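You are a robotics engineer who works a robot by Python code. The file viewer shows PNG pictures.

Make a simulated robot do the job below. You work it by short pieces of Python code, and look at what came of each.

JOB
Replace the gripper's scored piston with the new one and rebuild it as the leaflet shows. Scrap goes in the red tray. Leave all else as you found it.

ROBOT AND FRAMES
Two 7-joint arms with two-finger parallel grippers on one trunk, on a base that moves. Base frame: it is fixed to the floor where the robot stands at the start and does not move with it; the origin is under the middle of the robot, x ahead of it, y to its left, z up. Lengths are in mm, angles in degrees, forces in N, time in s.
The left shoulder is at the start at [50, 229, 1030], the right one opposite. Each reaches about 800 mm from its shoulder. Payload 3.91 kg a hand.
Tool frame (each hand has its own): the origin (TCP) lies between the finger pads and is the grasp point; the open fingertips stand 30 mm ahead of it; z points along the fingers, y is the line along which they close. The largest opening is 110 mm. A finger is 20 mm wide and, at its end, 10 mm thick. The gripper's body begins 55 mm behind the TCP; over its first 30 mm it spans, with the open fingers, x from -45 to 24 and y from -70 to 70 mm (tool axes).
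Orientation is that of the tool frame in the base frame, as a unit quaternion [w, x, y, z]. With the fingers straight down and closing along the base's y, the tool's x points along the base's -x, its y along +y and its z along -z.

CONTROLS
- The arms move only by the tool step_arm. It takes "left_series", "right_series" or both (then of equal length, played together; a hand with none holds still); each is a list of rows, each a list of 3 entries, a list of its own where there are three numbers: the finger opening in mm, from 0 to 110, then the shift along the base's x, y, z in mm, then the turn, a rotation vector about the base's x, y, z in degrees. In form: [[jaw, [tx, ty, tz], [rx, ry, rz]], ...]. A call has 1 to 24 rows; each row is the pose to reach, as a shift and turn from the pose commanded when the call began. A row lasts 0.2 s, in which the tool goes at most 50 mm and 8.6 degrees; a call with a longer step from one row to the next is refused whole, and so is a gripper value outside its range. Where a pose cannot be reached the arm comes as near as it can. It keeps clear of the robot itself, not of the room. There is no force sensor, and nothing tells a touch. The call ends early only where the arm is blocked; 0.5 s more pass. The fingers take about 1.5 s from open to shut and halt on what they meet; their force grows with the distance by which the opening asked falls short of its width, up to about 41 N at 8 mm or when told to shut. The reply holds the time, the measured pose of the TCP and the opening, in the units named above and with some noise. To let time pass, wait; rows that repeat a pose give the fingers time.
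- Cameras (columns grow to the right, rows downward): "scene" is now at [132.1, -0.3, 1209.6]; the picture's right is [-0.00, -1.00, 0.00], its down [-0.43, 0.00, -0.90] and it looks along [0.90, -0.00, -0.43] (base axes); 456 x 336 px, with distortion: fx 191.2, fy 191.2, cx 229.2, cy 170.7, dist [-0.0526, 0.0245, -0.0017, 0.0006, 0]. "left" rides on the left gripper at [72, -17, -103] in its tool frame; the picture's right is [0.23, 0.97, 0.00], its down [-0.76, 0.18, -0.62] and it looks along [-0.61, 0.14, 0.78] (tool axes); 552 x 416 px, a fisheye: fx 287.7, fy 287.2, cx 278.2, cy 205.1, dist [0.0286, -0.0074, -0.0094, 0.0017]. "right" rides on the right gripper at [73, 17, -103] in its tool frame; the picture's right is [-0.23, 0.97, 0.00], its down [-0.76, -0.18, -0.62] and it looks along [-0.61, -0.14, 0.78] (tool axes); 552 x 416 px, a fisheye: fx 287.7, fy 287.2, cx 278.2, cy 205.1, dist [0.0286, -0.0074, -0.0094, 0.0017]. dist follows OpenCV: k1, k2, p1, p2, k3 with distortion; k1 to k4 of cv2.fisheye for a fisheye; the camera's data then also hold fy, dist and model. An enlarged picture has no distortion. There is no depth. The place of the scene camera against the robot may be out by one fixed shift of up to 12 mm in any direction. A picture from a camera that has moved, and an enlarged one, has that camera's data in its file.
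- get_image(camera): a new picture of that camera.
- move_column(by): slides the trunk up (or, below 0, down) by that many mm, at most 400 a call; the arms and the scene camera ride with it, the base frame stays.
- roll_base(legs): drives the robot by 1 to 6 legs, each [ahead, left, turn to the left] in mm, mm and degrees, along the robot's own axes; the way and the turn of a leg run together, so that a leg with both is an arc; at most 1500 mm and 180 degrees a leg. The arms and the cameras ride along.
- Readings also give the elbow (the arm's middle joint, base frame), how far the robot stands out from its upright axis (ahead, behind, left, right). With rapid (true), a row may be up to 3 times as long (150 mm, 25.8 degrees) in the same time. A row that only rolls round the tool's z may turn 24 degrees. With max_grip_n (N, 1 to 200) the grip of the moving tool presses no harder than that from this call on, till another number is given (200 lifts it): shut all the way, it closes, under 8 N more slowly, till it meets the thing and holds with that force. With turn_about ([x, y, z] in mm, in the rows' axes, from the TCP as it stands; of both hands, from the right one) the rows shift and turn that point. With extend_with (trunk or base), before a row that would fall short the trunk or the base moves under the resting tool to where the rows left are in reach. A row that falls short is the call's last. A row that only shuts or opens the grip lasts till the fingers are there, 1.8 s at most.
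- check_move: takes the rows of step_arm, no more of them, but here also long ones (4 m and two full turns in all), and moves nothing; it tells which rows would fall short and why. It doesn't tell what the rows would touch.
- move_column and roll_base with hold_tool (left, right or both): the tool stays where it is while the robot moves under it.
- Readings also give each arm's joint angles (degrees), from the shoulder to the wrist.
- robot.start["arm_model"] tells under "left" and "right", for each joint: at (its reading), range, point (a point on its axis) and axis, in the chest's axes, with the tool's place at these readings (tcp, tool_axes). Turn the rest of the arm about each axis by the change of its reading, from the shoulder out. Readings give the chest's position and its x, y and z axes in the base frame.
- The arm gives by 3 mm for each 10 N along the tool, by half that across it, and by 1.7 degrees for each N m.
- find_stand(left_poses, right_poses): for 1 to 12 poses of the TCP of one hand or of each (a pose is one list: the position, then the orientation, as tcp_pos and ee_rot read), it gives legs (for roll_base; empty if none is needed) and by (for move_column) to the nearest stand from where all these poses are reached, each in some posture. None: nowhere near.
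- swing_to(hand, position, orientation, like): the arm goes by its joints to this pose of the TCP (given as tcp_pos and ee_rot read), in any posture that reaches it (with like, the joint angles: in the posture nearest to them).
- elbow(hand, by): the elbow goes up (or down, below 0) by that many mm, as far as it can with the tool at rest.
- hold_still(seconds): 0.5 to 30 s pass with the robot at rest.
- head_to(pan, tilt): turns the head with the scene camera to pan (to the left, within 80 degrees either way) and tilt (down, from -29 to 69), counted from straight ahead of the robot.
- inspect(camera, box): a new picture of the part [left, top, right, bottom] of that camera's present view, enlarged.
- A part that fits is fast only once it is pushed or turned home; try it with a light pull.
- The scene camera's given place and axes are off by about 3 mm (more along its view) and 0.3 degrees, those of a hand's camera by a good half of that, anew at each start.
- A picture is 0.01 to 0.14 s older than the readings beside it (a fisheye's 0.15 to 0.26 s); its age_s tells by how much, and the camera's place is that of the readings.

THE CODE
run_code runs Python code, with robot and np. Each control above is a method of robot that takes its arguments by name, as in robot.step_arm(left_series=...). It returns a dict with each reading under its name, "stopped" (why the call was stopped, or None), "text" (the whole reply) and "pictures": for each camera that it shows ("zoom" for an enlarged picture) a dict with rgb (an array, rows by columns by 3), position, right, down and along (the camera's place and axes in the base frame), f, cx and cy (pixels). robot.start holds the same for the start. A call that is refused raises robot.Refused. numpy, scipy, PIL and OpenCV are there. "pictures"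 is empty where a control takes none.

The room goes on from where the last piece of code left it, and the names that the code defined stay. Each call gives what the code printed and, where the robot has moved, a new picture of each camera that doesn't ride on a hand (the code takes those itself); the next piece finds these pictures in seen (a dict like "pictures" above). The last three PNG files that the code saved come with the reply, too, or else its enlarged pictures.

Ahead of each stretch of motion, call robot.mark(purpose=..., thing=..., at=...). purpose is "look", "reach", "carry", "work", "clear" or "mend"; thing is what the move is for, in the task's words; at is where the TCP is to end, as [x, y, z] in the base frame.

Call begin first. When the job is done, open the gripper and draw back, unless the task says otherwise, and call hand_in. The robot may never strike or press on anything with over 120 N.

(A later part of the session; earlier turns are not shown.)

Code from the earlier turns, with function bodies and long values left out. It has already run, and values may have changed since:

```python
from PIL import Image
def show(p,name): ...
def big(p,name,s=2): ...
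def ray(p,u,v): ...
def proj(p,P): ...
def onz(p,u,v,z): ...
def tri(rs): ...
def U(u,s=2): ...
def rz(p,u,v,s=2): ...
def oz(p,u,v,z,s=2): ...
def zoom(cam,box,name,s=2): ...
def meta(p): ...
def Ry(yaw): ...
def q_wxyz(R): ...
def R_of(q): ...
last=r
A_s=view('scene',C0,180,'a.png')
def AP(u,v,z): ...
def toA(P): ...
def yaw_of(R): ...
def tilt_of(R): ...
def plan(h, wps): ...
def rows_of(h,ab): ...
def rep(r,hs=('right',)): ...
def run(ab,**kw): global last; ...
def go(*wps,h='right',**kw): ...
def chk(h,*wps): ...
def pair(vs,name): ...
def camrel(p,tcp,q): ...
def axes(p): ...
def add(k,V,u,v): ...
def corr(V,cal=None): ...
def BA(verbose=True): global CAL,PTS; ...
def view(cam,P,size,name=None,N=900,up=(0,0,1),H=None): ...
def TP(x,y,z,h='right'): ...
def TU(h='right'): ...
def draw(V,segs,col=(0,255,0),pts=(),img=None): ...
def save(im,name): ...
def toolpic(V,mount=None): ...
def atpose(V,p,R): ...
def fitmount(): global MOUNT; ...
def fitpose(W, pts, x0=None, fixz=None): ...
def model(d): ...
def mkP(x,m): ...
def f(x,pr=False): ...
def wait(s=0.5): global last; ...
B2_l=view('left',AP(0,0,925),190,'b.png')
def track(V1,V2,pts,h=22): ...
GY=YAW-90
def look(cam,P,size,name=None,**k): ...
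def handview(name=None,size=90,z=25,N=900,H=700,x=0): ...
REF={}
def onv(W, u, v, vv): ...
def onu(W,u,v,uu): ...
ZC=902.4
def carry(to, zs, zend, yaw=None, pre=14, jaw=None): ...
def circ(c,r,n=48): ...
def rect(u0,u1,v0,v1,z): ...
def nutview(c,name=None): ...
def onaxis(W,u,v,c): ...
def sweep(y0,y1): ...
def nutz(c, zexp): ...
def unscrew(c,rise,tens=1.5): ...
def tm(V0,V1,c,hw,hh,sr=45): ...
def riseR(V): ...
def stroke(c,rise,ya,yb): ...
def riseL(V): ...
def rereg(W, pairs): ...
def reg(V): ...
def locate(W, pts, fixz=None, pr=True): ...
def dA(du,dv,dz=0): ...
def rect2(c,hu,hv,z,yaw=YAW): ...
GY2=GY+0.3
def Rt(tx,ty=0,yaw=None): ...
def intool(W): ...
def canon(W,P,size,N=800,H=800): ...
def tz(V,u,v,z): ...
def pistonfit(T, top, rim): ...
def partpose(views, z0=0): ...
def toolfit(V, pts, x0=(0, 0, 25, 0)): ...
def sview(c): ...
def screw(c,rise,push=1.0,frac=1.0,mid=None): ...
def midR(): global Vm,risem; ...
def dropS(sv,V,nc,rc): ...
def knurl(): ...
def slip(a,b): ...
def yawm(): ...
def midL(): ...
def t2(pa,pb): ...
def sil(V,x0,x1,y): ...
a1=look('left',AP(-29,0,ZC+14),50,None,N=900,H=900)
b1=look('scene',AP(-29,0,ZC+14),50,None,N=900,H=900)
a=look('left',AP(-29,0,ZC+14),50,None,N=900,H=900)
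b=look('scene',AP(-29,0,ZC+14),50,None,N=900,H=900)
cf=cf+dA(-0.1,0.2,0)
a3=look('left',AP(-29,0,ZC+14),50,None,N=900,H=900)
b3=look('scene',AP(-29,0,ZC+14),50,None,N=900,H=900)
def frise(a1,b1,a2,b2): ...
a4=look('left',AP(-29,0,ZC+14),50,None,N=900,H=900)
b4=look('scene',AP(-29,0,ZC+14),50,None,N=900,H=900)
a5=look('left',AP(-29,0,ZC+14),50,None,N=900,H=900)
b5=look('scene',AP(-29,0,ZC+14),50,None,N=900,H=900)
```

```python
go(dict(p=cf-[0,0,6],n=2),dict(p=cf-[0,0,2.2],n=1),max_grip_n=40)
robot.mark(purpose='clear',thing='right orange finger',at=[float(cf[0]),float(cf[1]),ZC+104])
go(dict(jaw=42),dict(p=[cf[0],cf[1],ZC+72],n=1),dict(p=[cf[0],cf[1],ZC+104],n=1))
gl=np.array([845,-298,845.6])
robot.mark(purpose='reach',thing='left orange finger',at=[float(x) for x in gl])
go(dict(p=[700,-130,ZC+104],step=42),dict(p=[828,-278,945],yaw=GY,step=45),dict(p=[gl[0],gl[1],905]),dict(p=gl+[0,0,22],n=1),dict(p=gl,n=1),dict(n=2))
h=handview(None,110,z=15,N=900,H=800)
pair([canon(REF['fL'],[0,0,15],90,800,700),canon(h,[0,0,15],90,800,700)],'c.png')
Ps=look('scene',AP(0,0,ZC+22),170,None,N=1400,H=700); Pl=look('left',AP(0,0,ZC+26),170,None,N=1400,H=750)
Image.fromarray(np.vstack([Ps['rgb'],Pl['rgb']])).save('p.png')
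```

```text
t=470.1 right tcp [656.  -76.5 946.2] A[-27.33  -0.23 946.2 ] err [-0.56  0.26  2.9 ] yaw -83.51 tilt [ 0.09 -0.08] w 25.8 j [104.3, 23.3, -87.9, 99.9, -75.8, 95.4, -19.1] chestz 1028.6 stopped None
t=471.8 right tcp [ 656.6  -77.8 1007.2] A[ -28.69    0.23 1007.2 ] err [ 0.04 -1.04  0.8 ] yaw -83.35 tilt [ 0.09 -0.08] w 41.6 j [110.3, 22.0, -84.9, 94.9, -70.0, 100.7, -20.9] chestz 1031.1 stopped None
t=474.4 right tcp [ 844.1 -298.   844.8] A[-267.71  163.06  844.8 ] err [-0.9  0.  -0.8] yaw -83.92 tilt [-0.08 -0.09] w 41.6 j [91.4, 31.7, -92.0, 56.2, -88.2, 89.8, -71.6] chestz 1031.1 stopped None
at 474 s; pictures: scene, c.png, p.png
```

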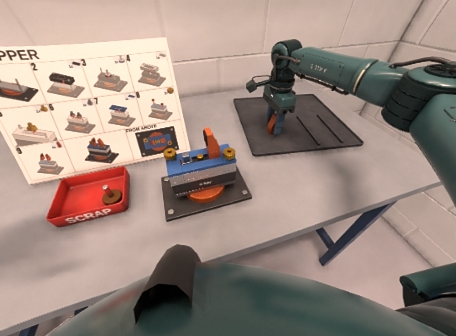

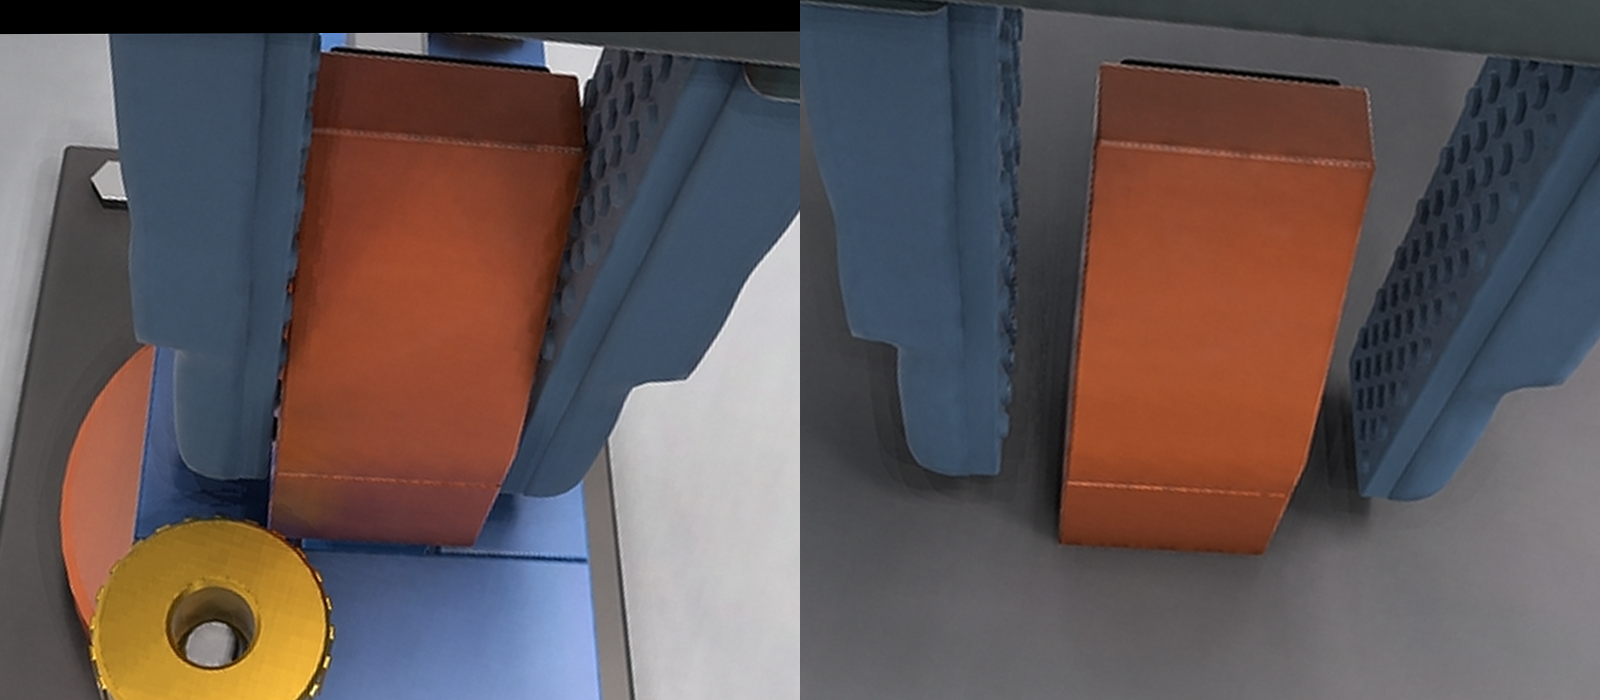

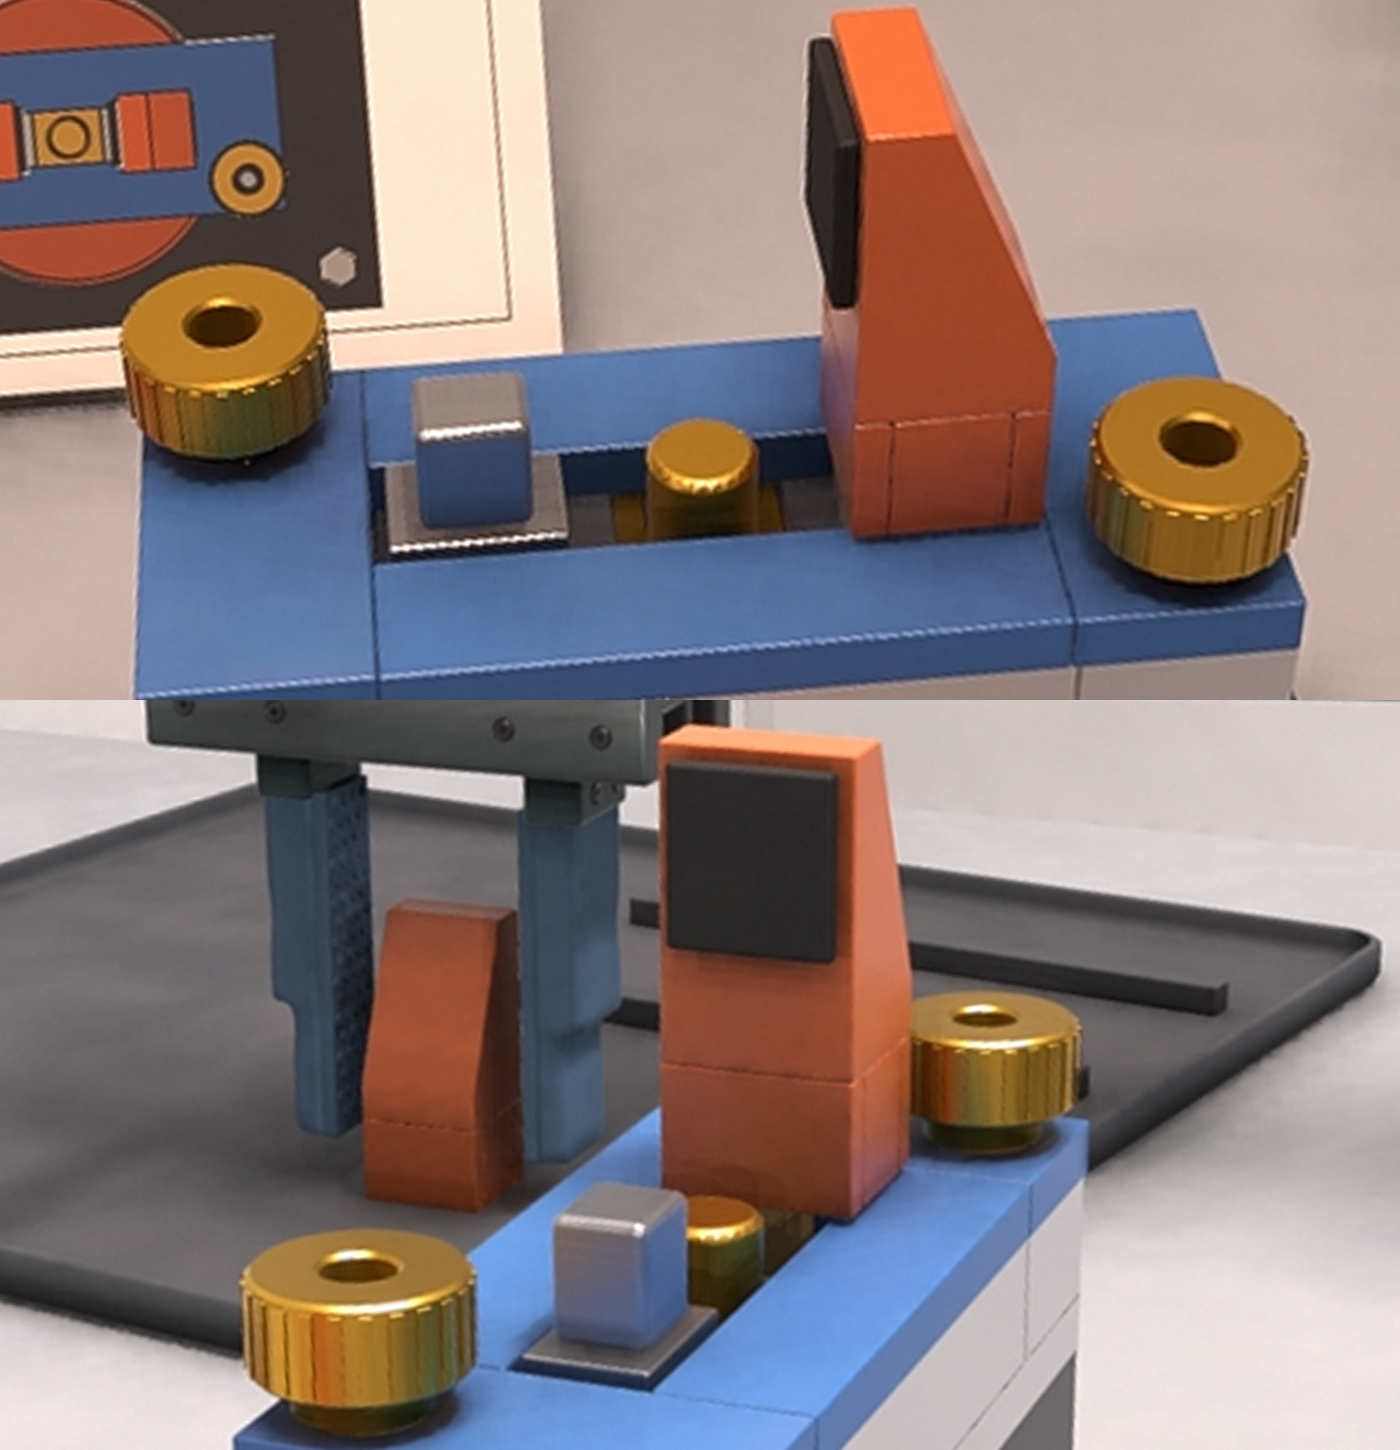

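```python
hv=AP(27.6,0,ZC+63)
robot.mark(purpose='carry',thing='left orange finger',at=[float(x) for x in AP(27.6,0,ZC+43)])
go(dict(jaw=0),dict(n=2),dict(d=[0,0,14],n=1),max_grip_n=40)
assert 23<last['right_width']<29
go(dict(p=[835,-280,905],step=34),dict(p=[790,-180,ZC+62],step=40),dict(p=AP(5,70,ZC+78),yaw=GY2,step=42),dict(p=AP(26,22,ZC+78),step=32),dict(p=hv+[0,0,9],n=1),dict(p=hv,n=1),dict(n=2))
assert 23<last['right_width']<29
a=look('left',AP(28,0,ZC+14),50,None,N=900,H=900); b=look('scene',AP(28,0,ZC+14),50,None,N=900,H=900)
pair([a,b],'ab.png')
h=handview(None,110,z=15,N=900,H=800)
pair([canon(REF['fL'],[0,0,15],90,800,700),canon(h,[0,0,15],90,800,700)],'c.png')
```

```text
t=476.0 right tcp [ 843.8 -298.3  858.3] A[-267.98  162.73  858.3 ] err [-1.2 -0.3 -1.3] yaw -83.92 tilt [-0.09  0.08] w 25.7 j [92.7, 31.6, -91.6, 56.1, -87.9, 91.2, -71.6] chestz 1031.1 stopped None
t=479.3 right tcp [649.7 -21.9 965.5] A[ 27.63  -0.64 965.5 ] err [-0.64 -0.04  0.1 ] yaw -83.51 tilt [-0.08 -0.09] w 25.7 j [105.8, 13.4, -86.0, 92.5, -74.1, 97.0, -15.8] chestz 1030.0 stopped None
at 479 s; pictures: scene, ab.png, c.png
```

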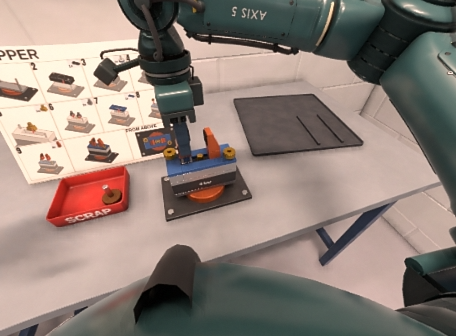

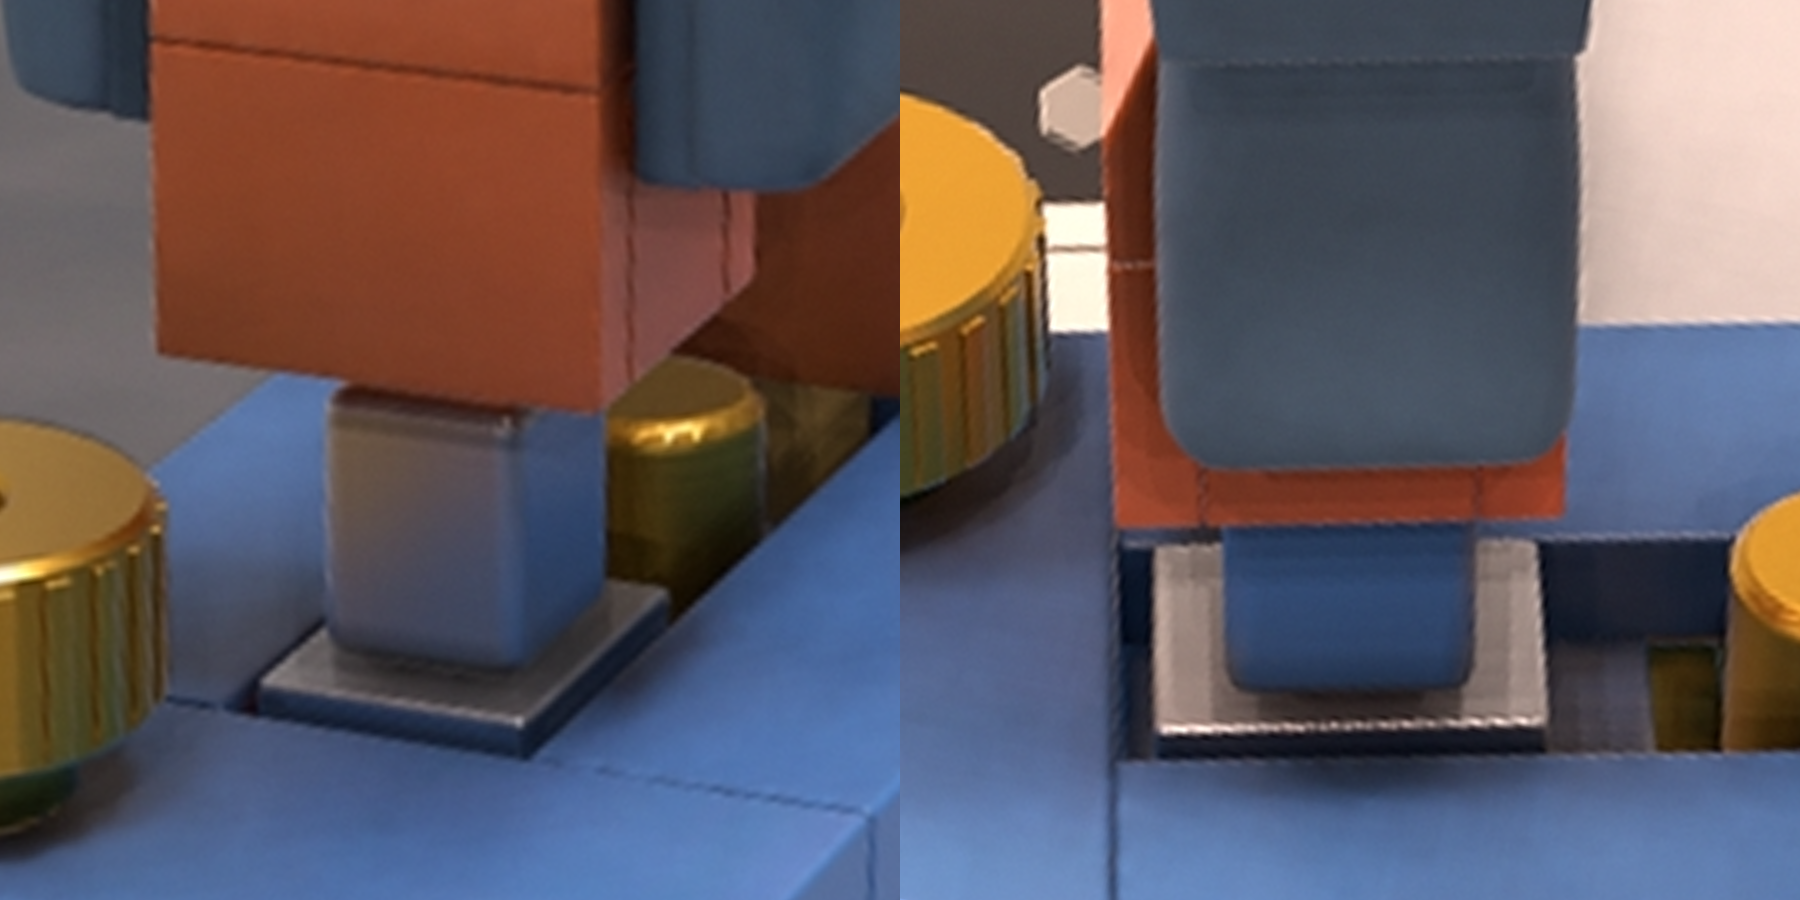

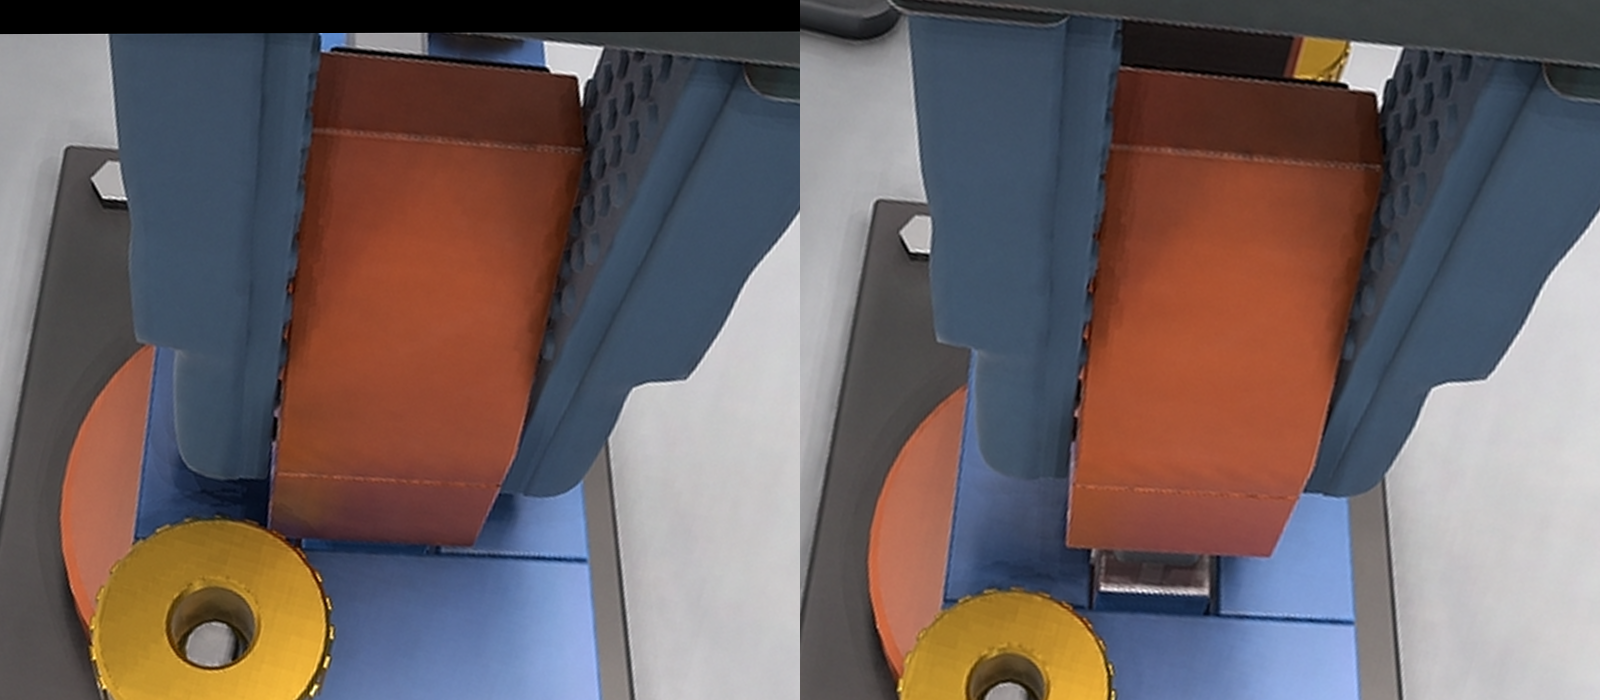

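```python
F=[t2((602,414),(1117,529)),t2((755,274),(1565,518))]
f0=toA(onz(a,157,353,F[0][0][2])); print(F,f0)
fc=(f0+F[1][0])/2; print('finger centre',fc)
S=[t2((524,725),(1155,734)),t2((669,592),(1547,724))]; print(S)
s0=toA(onz(a,258,684,S[0][0][2])); print('slider centre',(s0+S[1][0])/2)
L=(sil(a,326,607,500),sil(b,1224-900,1475-900,550))
X=np.linalg.solve(np.array([[-(d[1]),d[0]] for o,d in L]),np.array([-d[1]*o[0]+d[0]*o[1] for o,d in L]))
print('post',toA(np.r_[X,ZC]))
```

```text
[(array([ 40.68, -14.56, 924.26]), [0.72, 0.72]), (array([ 16.8 , -14.27, 924.39]), [0.77, 0.77])] [ 39.72  12.35 924.26]
finger centre [ 28.26  -0.96 924.32]
[(array([ 38.98,  -9.5 , 904.92]), [0.75, 0.75]), (array([ 17.2 ,  -9.37, 904.89]), [0.58, 0.58])]
slider centre [ 27.57  -1.03 904.91]
post [ 28.02  -1.04 902.4 ]
at 479 s; pictures: none, as the robot has not moved
```

```python
cl=AP(27.45,-0.05,ZC+43.6)
go(dict(p=cl+[0,0,13],n=2),dict(p=cl+[0,0,8],n=1),dict(n=2))
a0=look('left',AP(28,0,ZC+14),50,None,N=900,H=900); b0=look('scene',AP(28,0,ZC+14),50,None,N=900,H=900)
pair([a0,b0],'ab.png')
```

```text
t=480.5 right tcp [650.2 -22.4 954.3] A[ 27.08  -0.2  954.3 ] err [-0.11 -0.39  0.3 ] yaw -83.51 tilt [-0.08 -0.09] w 25.7 j [104.8, 13.7, -86.7, 93.6, -75.1, 95.9, -15.5] chestz 1030.0 stopped None
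at 481 s; pictures: scene, ab.png
```

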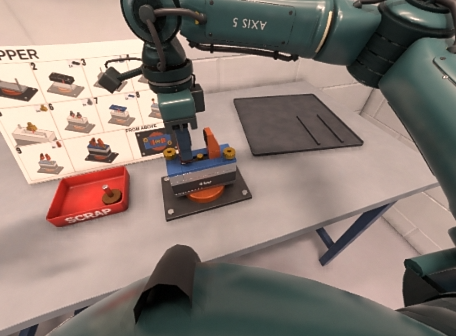

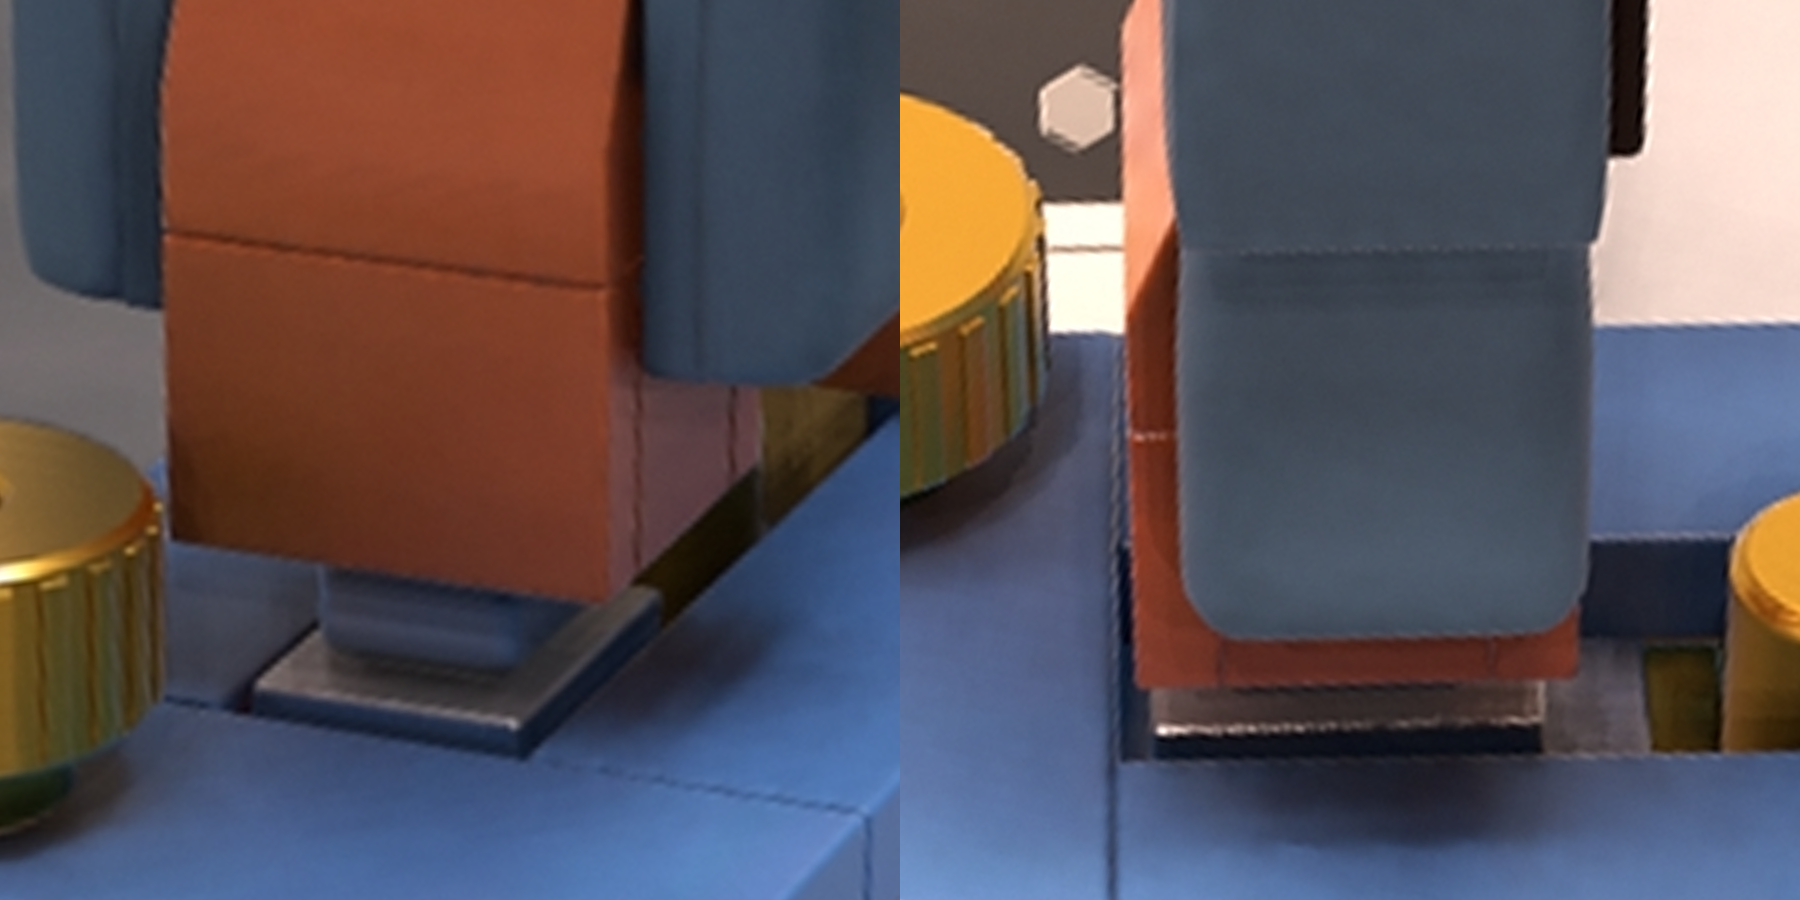

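```python
cl=AP(28.7,0.1,ZC+43.6)
robot.mark(purpose='work',thing='left orange finger',at=[float(x) for x in cl])
go(dict(p=cl+[0,0,3],n=1),dict(p=cl+[0,0,0.5],n=1),dict(p=cl-[0,0,11],n=3),dict(n=2))
a1=look('left',AP(28,0,ZC+14),50,None,N=900,H=900); b1=look('scene',AP(28,0,ZC+14),50,None,N=900,H=900)
pair([a1,b1],'ab.png')
h=handview(None,110,z=15,N=900,H=800)
pair([canon(REF['fL'],[0,0,15],90,800,700),canon(h,[0,0,15],90,800,700)],'c.png')
```

```text
t=482.0 right tcp [649.3 -19.7 947.5] A[ 29.86  -0.81 947.5 ] err [-1.02  1.05 12.5 ] yaw -83.51 tilt [0.24 0.09] w 25.7 j [103.9, 13.7, -87.1, 93.9, -76.1, 95.1, -15.3] chestz 1029.8 stopped None
at 482 s; pictures: scene, ab.png, c.png
```

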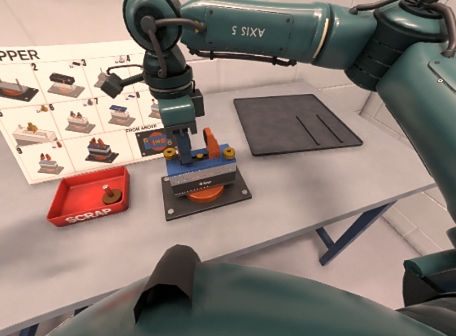

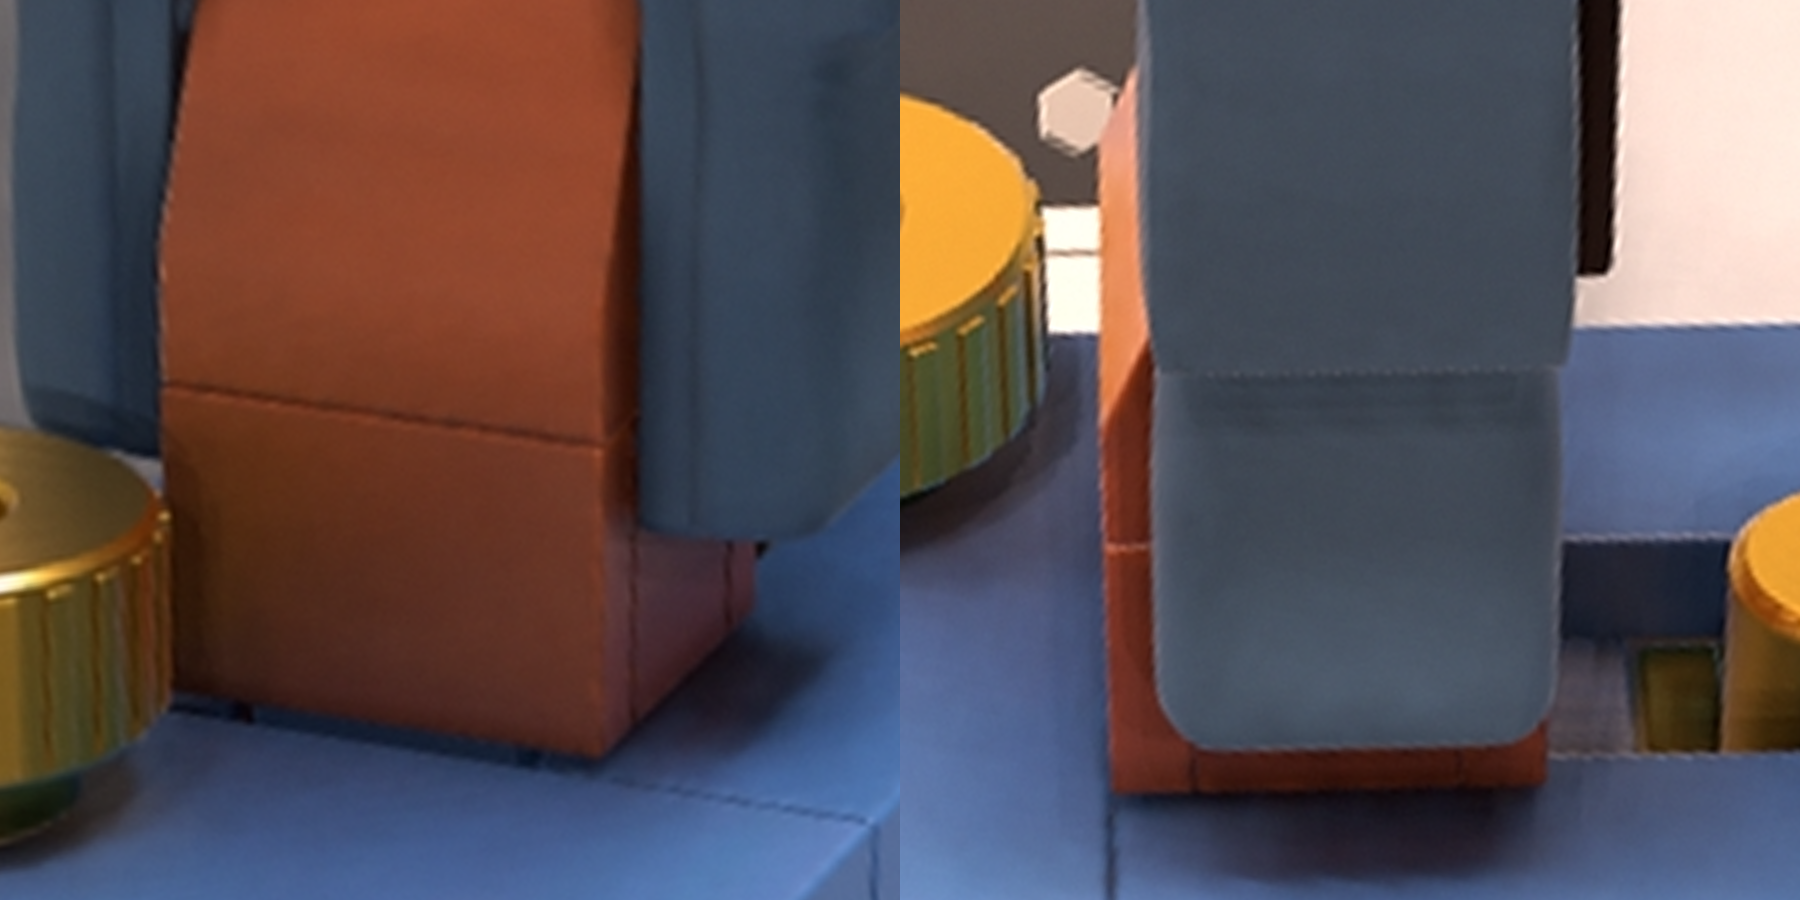

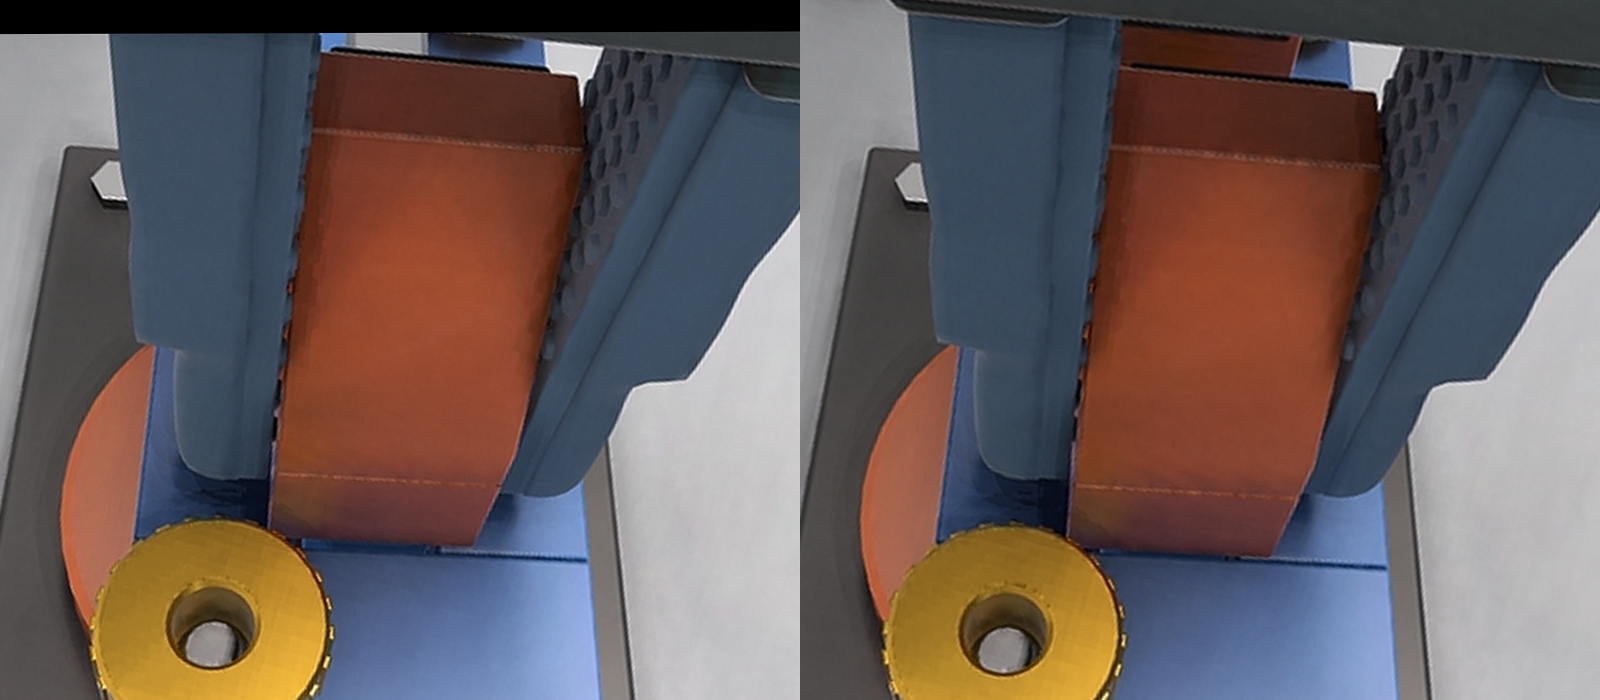

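```python
go(dict(p=cl-[0,0,1.2],n=2),dict(n=1),max_grip_n=2)
a4=look('left',AP(28,0,ZC+14),50,None,N=900,H=900); b4=look('scene',AP(28,0,ZC+14),50,None,N=900,H=900)
go(dict(p=cl+[0,0,2.2],n=3),dict(n=2))
a5=look('left',AP(28,0,ZC+14),50,None,N=900,H=900); b5=look('scene',AP(28,0,ZC+14),50,None,N=900,H=900)
def friseL(a1,a2):
    n,q=tm(a1,a2,(560,430),90,60,sr=70); p,q2=tm(a1,a2,(90,590),70,90,sr=70); return np.round([-(n[1]-p[1])/17,q,q2],2)
print(friseL(a1,a4),friseL(a4,a5))
pair([a4,a5],'ab.png')
```

```text
t=482.8 right tcp [649.  -21.2 945.7] A[ 28.4   -1.26 945.7 ] err [-1.32 -0.45  0.9 ] yaw -83.51 tilt [0.24 0.09] w 26.1 j [103.9, 13.8, -87.1, 94.3, -76.1, 95.0, -15.1] chestz 1029.3 stopped None
t=483.8 right tcp [649.5 -19.8 948.5] A[ 29.74  -0.62 948.5 ] err [-0.82  0.95  0.3 ] yaw -83.51 tilt [0.24 0.09] w 26.1 j [104.2, 13.7, -86.9, 94.0, -75.9, 95.3, -15.1] chestz 1029.5 stopped None
[0.68 0.98 0.98] [2.22 0.96 0.98]
at 484 s; pictures: scene, ab.png
```

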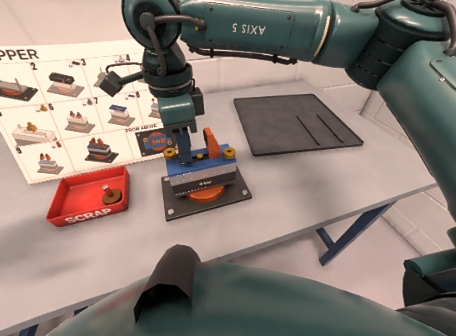

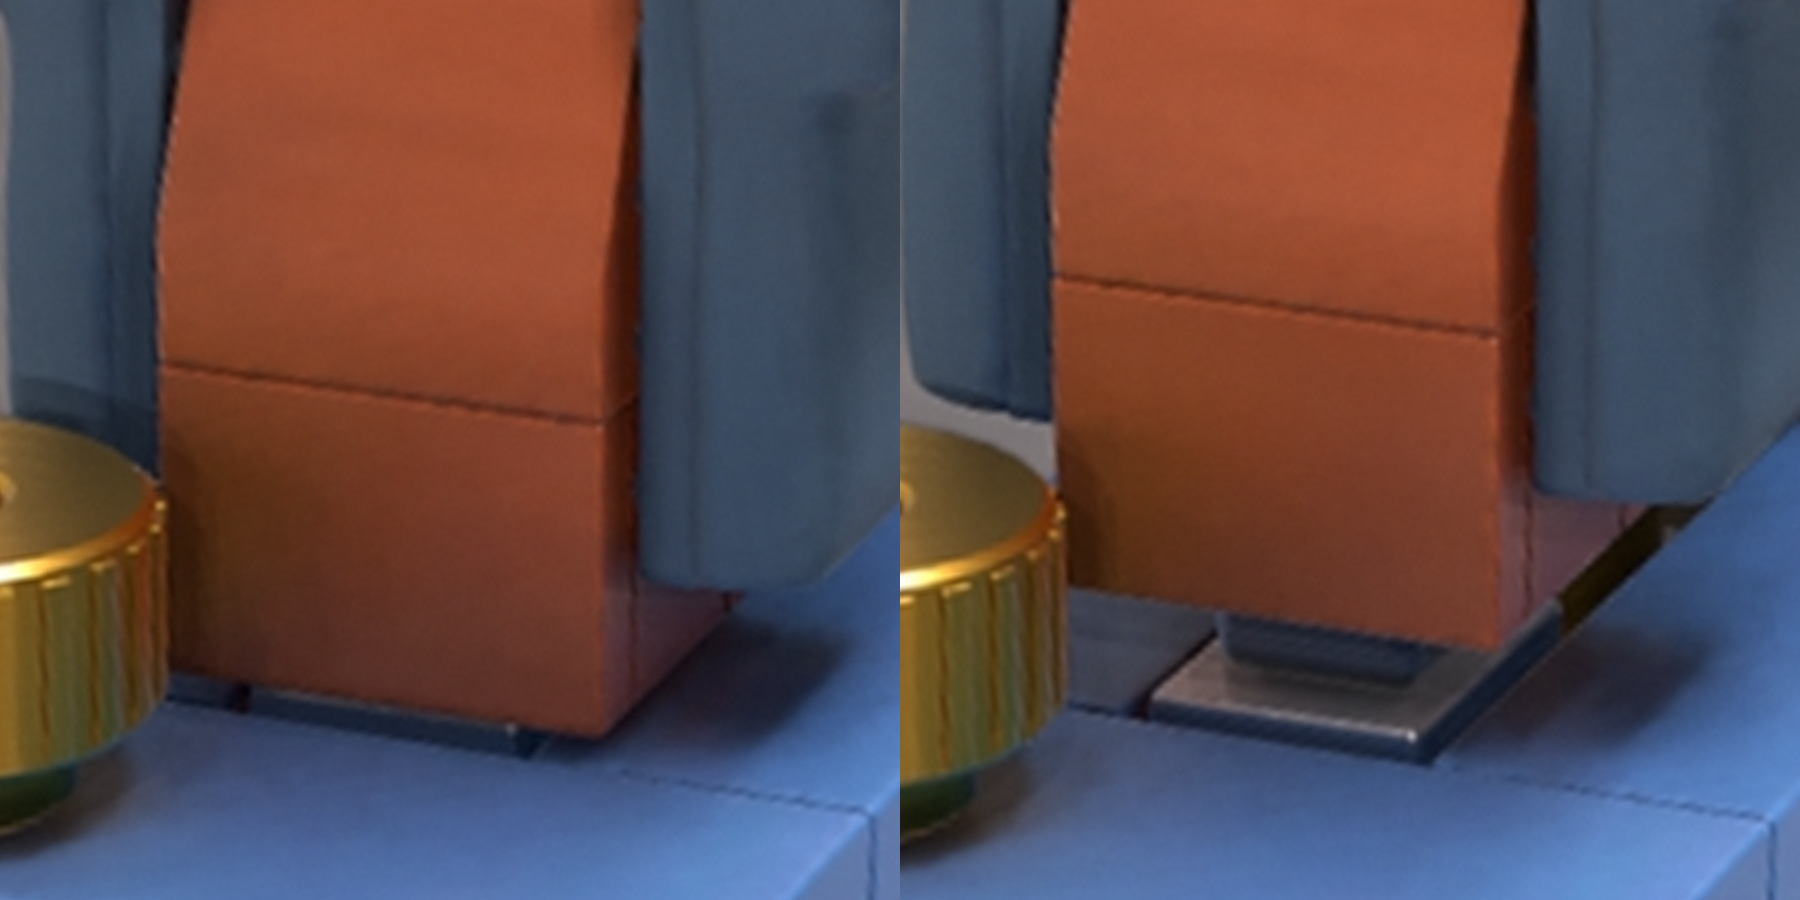

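```python
go(dict(n=1),dict(p=cl-[0,0,2.5],n=2),dict(p=cl-[0,0,10],n=2),dict(p=cl-[0,0,4.8],n=1),dict(n=2),max_grip_n=40)
a6=look('left',AP(28,0,ZC+14),50,None,N=900,H=900); b6=look('scene',AP(28,0,ZC+14),50,None,N=900,H=900)
pair([a1,a6],'ab.png'); pair([b1,b6],'b.png')
```

```text
t=485.5 right tcp [648.3 -20.8 941.7] A[ 28.87  -1.92 941.7 ] err [-2.02 -0.05  0.5 ] yaw -83.51 tilt [0.32 0.02] w 25.6 j [103.6, 13.8, -87.2, 94.5, -76.4, 94.7, -14.9] chestz 1029.5 stopped None
at 486 s; pictures: scene, ab.png, b.png
```

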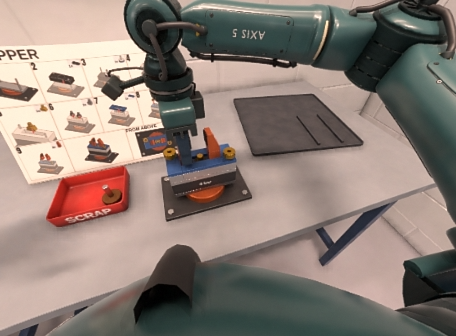

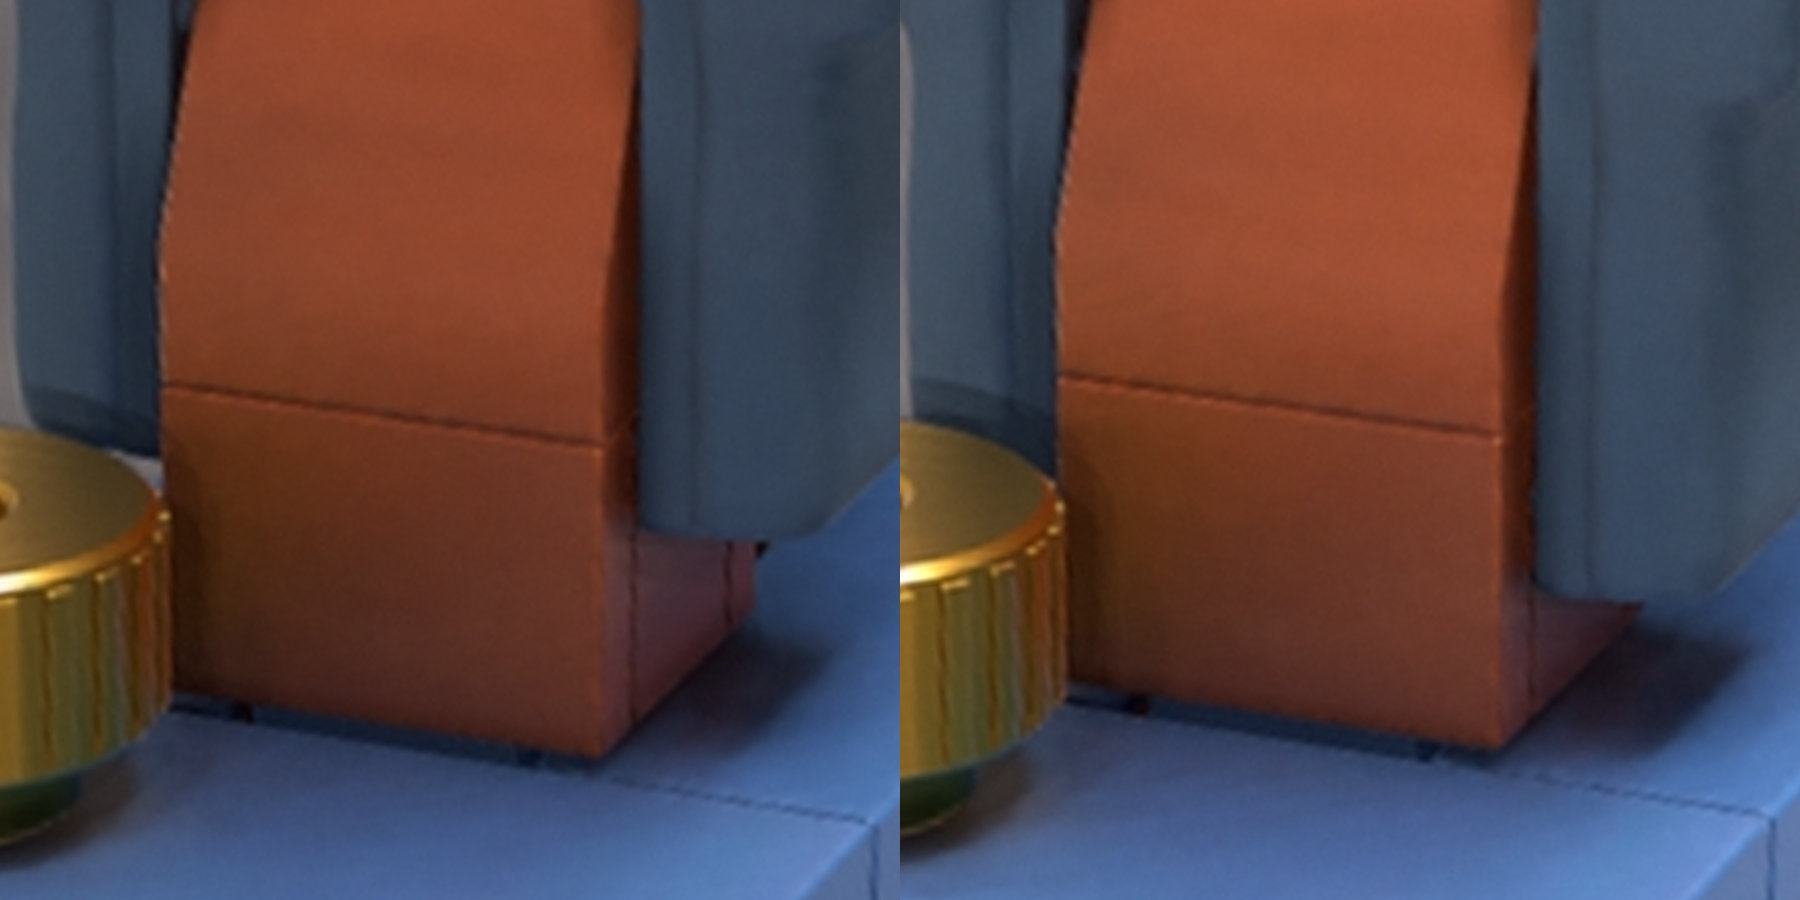

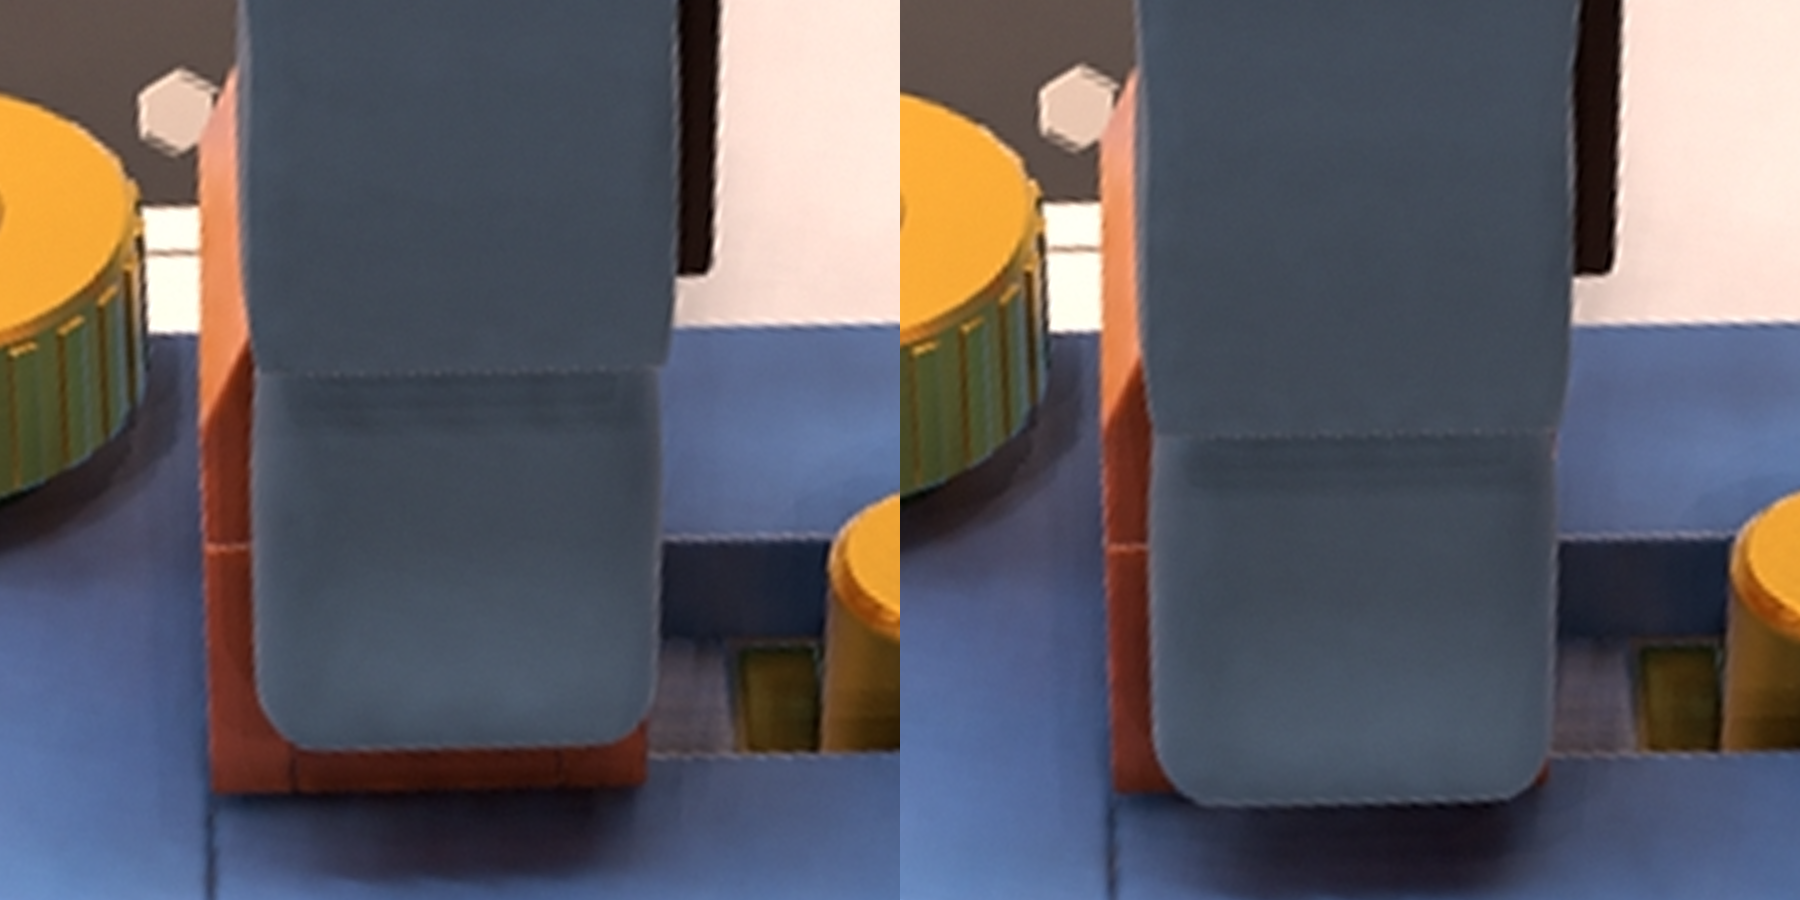

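```python
park=[560,-190,1050]
robot.mark(purpose='clear',thing='left orange finger',at=park)
go(dict(jaw=44),dict(p=[cl[0],cl[1],ZC+70],n=1),dict(p=[cl[0],cl[1],ZC+108],n=1),dict(p=[630,-60,ZC+132],jaw=90,step=40),dict(p=park,step=42),dict(n=2))
def again(V0,cam,N=None):
    # present view in the same framing as an earlier one
    return V0
print([ (k,globals()[k]['rgb'].shape,np.round(globals()[k]['position'])) for k in ('A_s','Ns','B2_l')])
Fs=look('scene',AP(0,0,ZC-10),230,None,N=900,H=900); Fl=look('left',AP(0,0,ZC-10),230,None,N=900,H=900)
pair([Fs,Fl],'f.png')
Image.fromarray(A_s['rgb']).save('A.png'); Image.fromarray(B2_l['rgb']).save('B.png')
```

```text
t=488.5 right tcp [ 559.2 -189.4 1048.4] A[-129.21 -108.57 1048.4 ] err [-0.8  0.6 -1.6] yaw -83.51 tilt [ 0.17 -0.15] w 90.3 j [121.6, 45.8, -82.8, 118.1, -55.7, 104.6, -18.3] chestz 1029.6 stopped None
[('A_s', (900, 900, 3), array([ 355.,  -48., 1175.])), ('Ns', (700, 1300, 3), array([ 349.,  -47., 1170.])), ('B2_l', (900, 900, 3), array([ 458.,  326., 1064.]))]
at 488 s; pictures: scene, f.png, A.png, B.png
```

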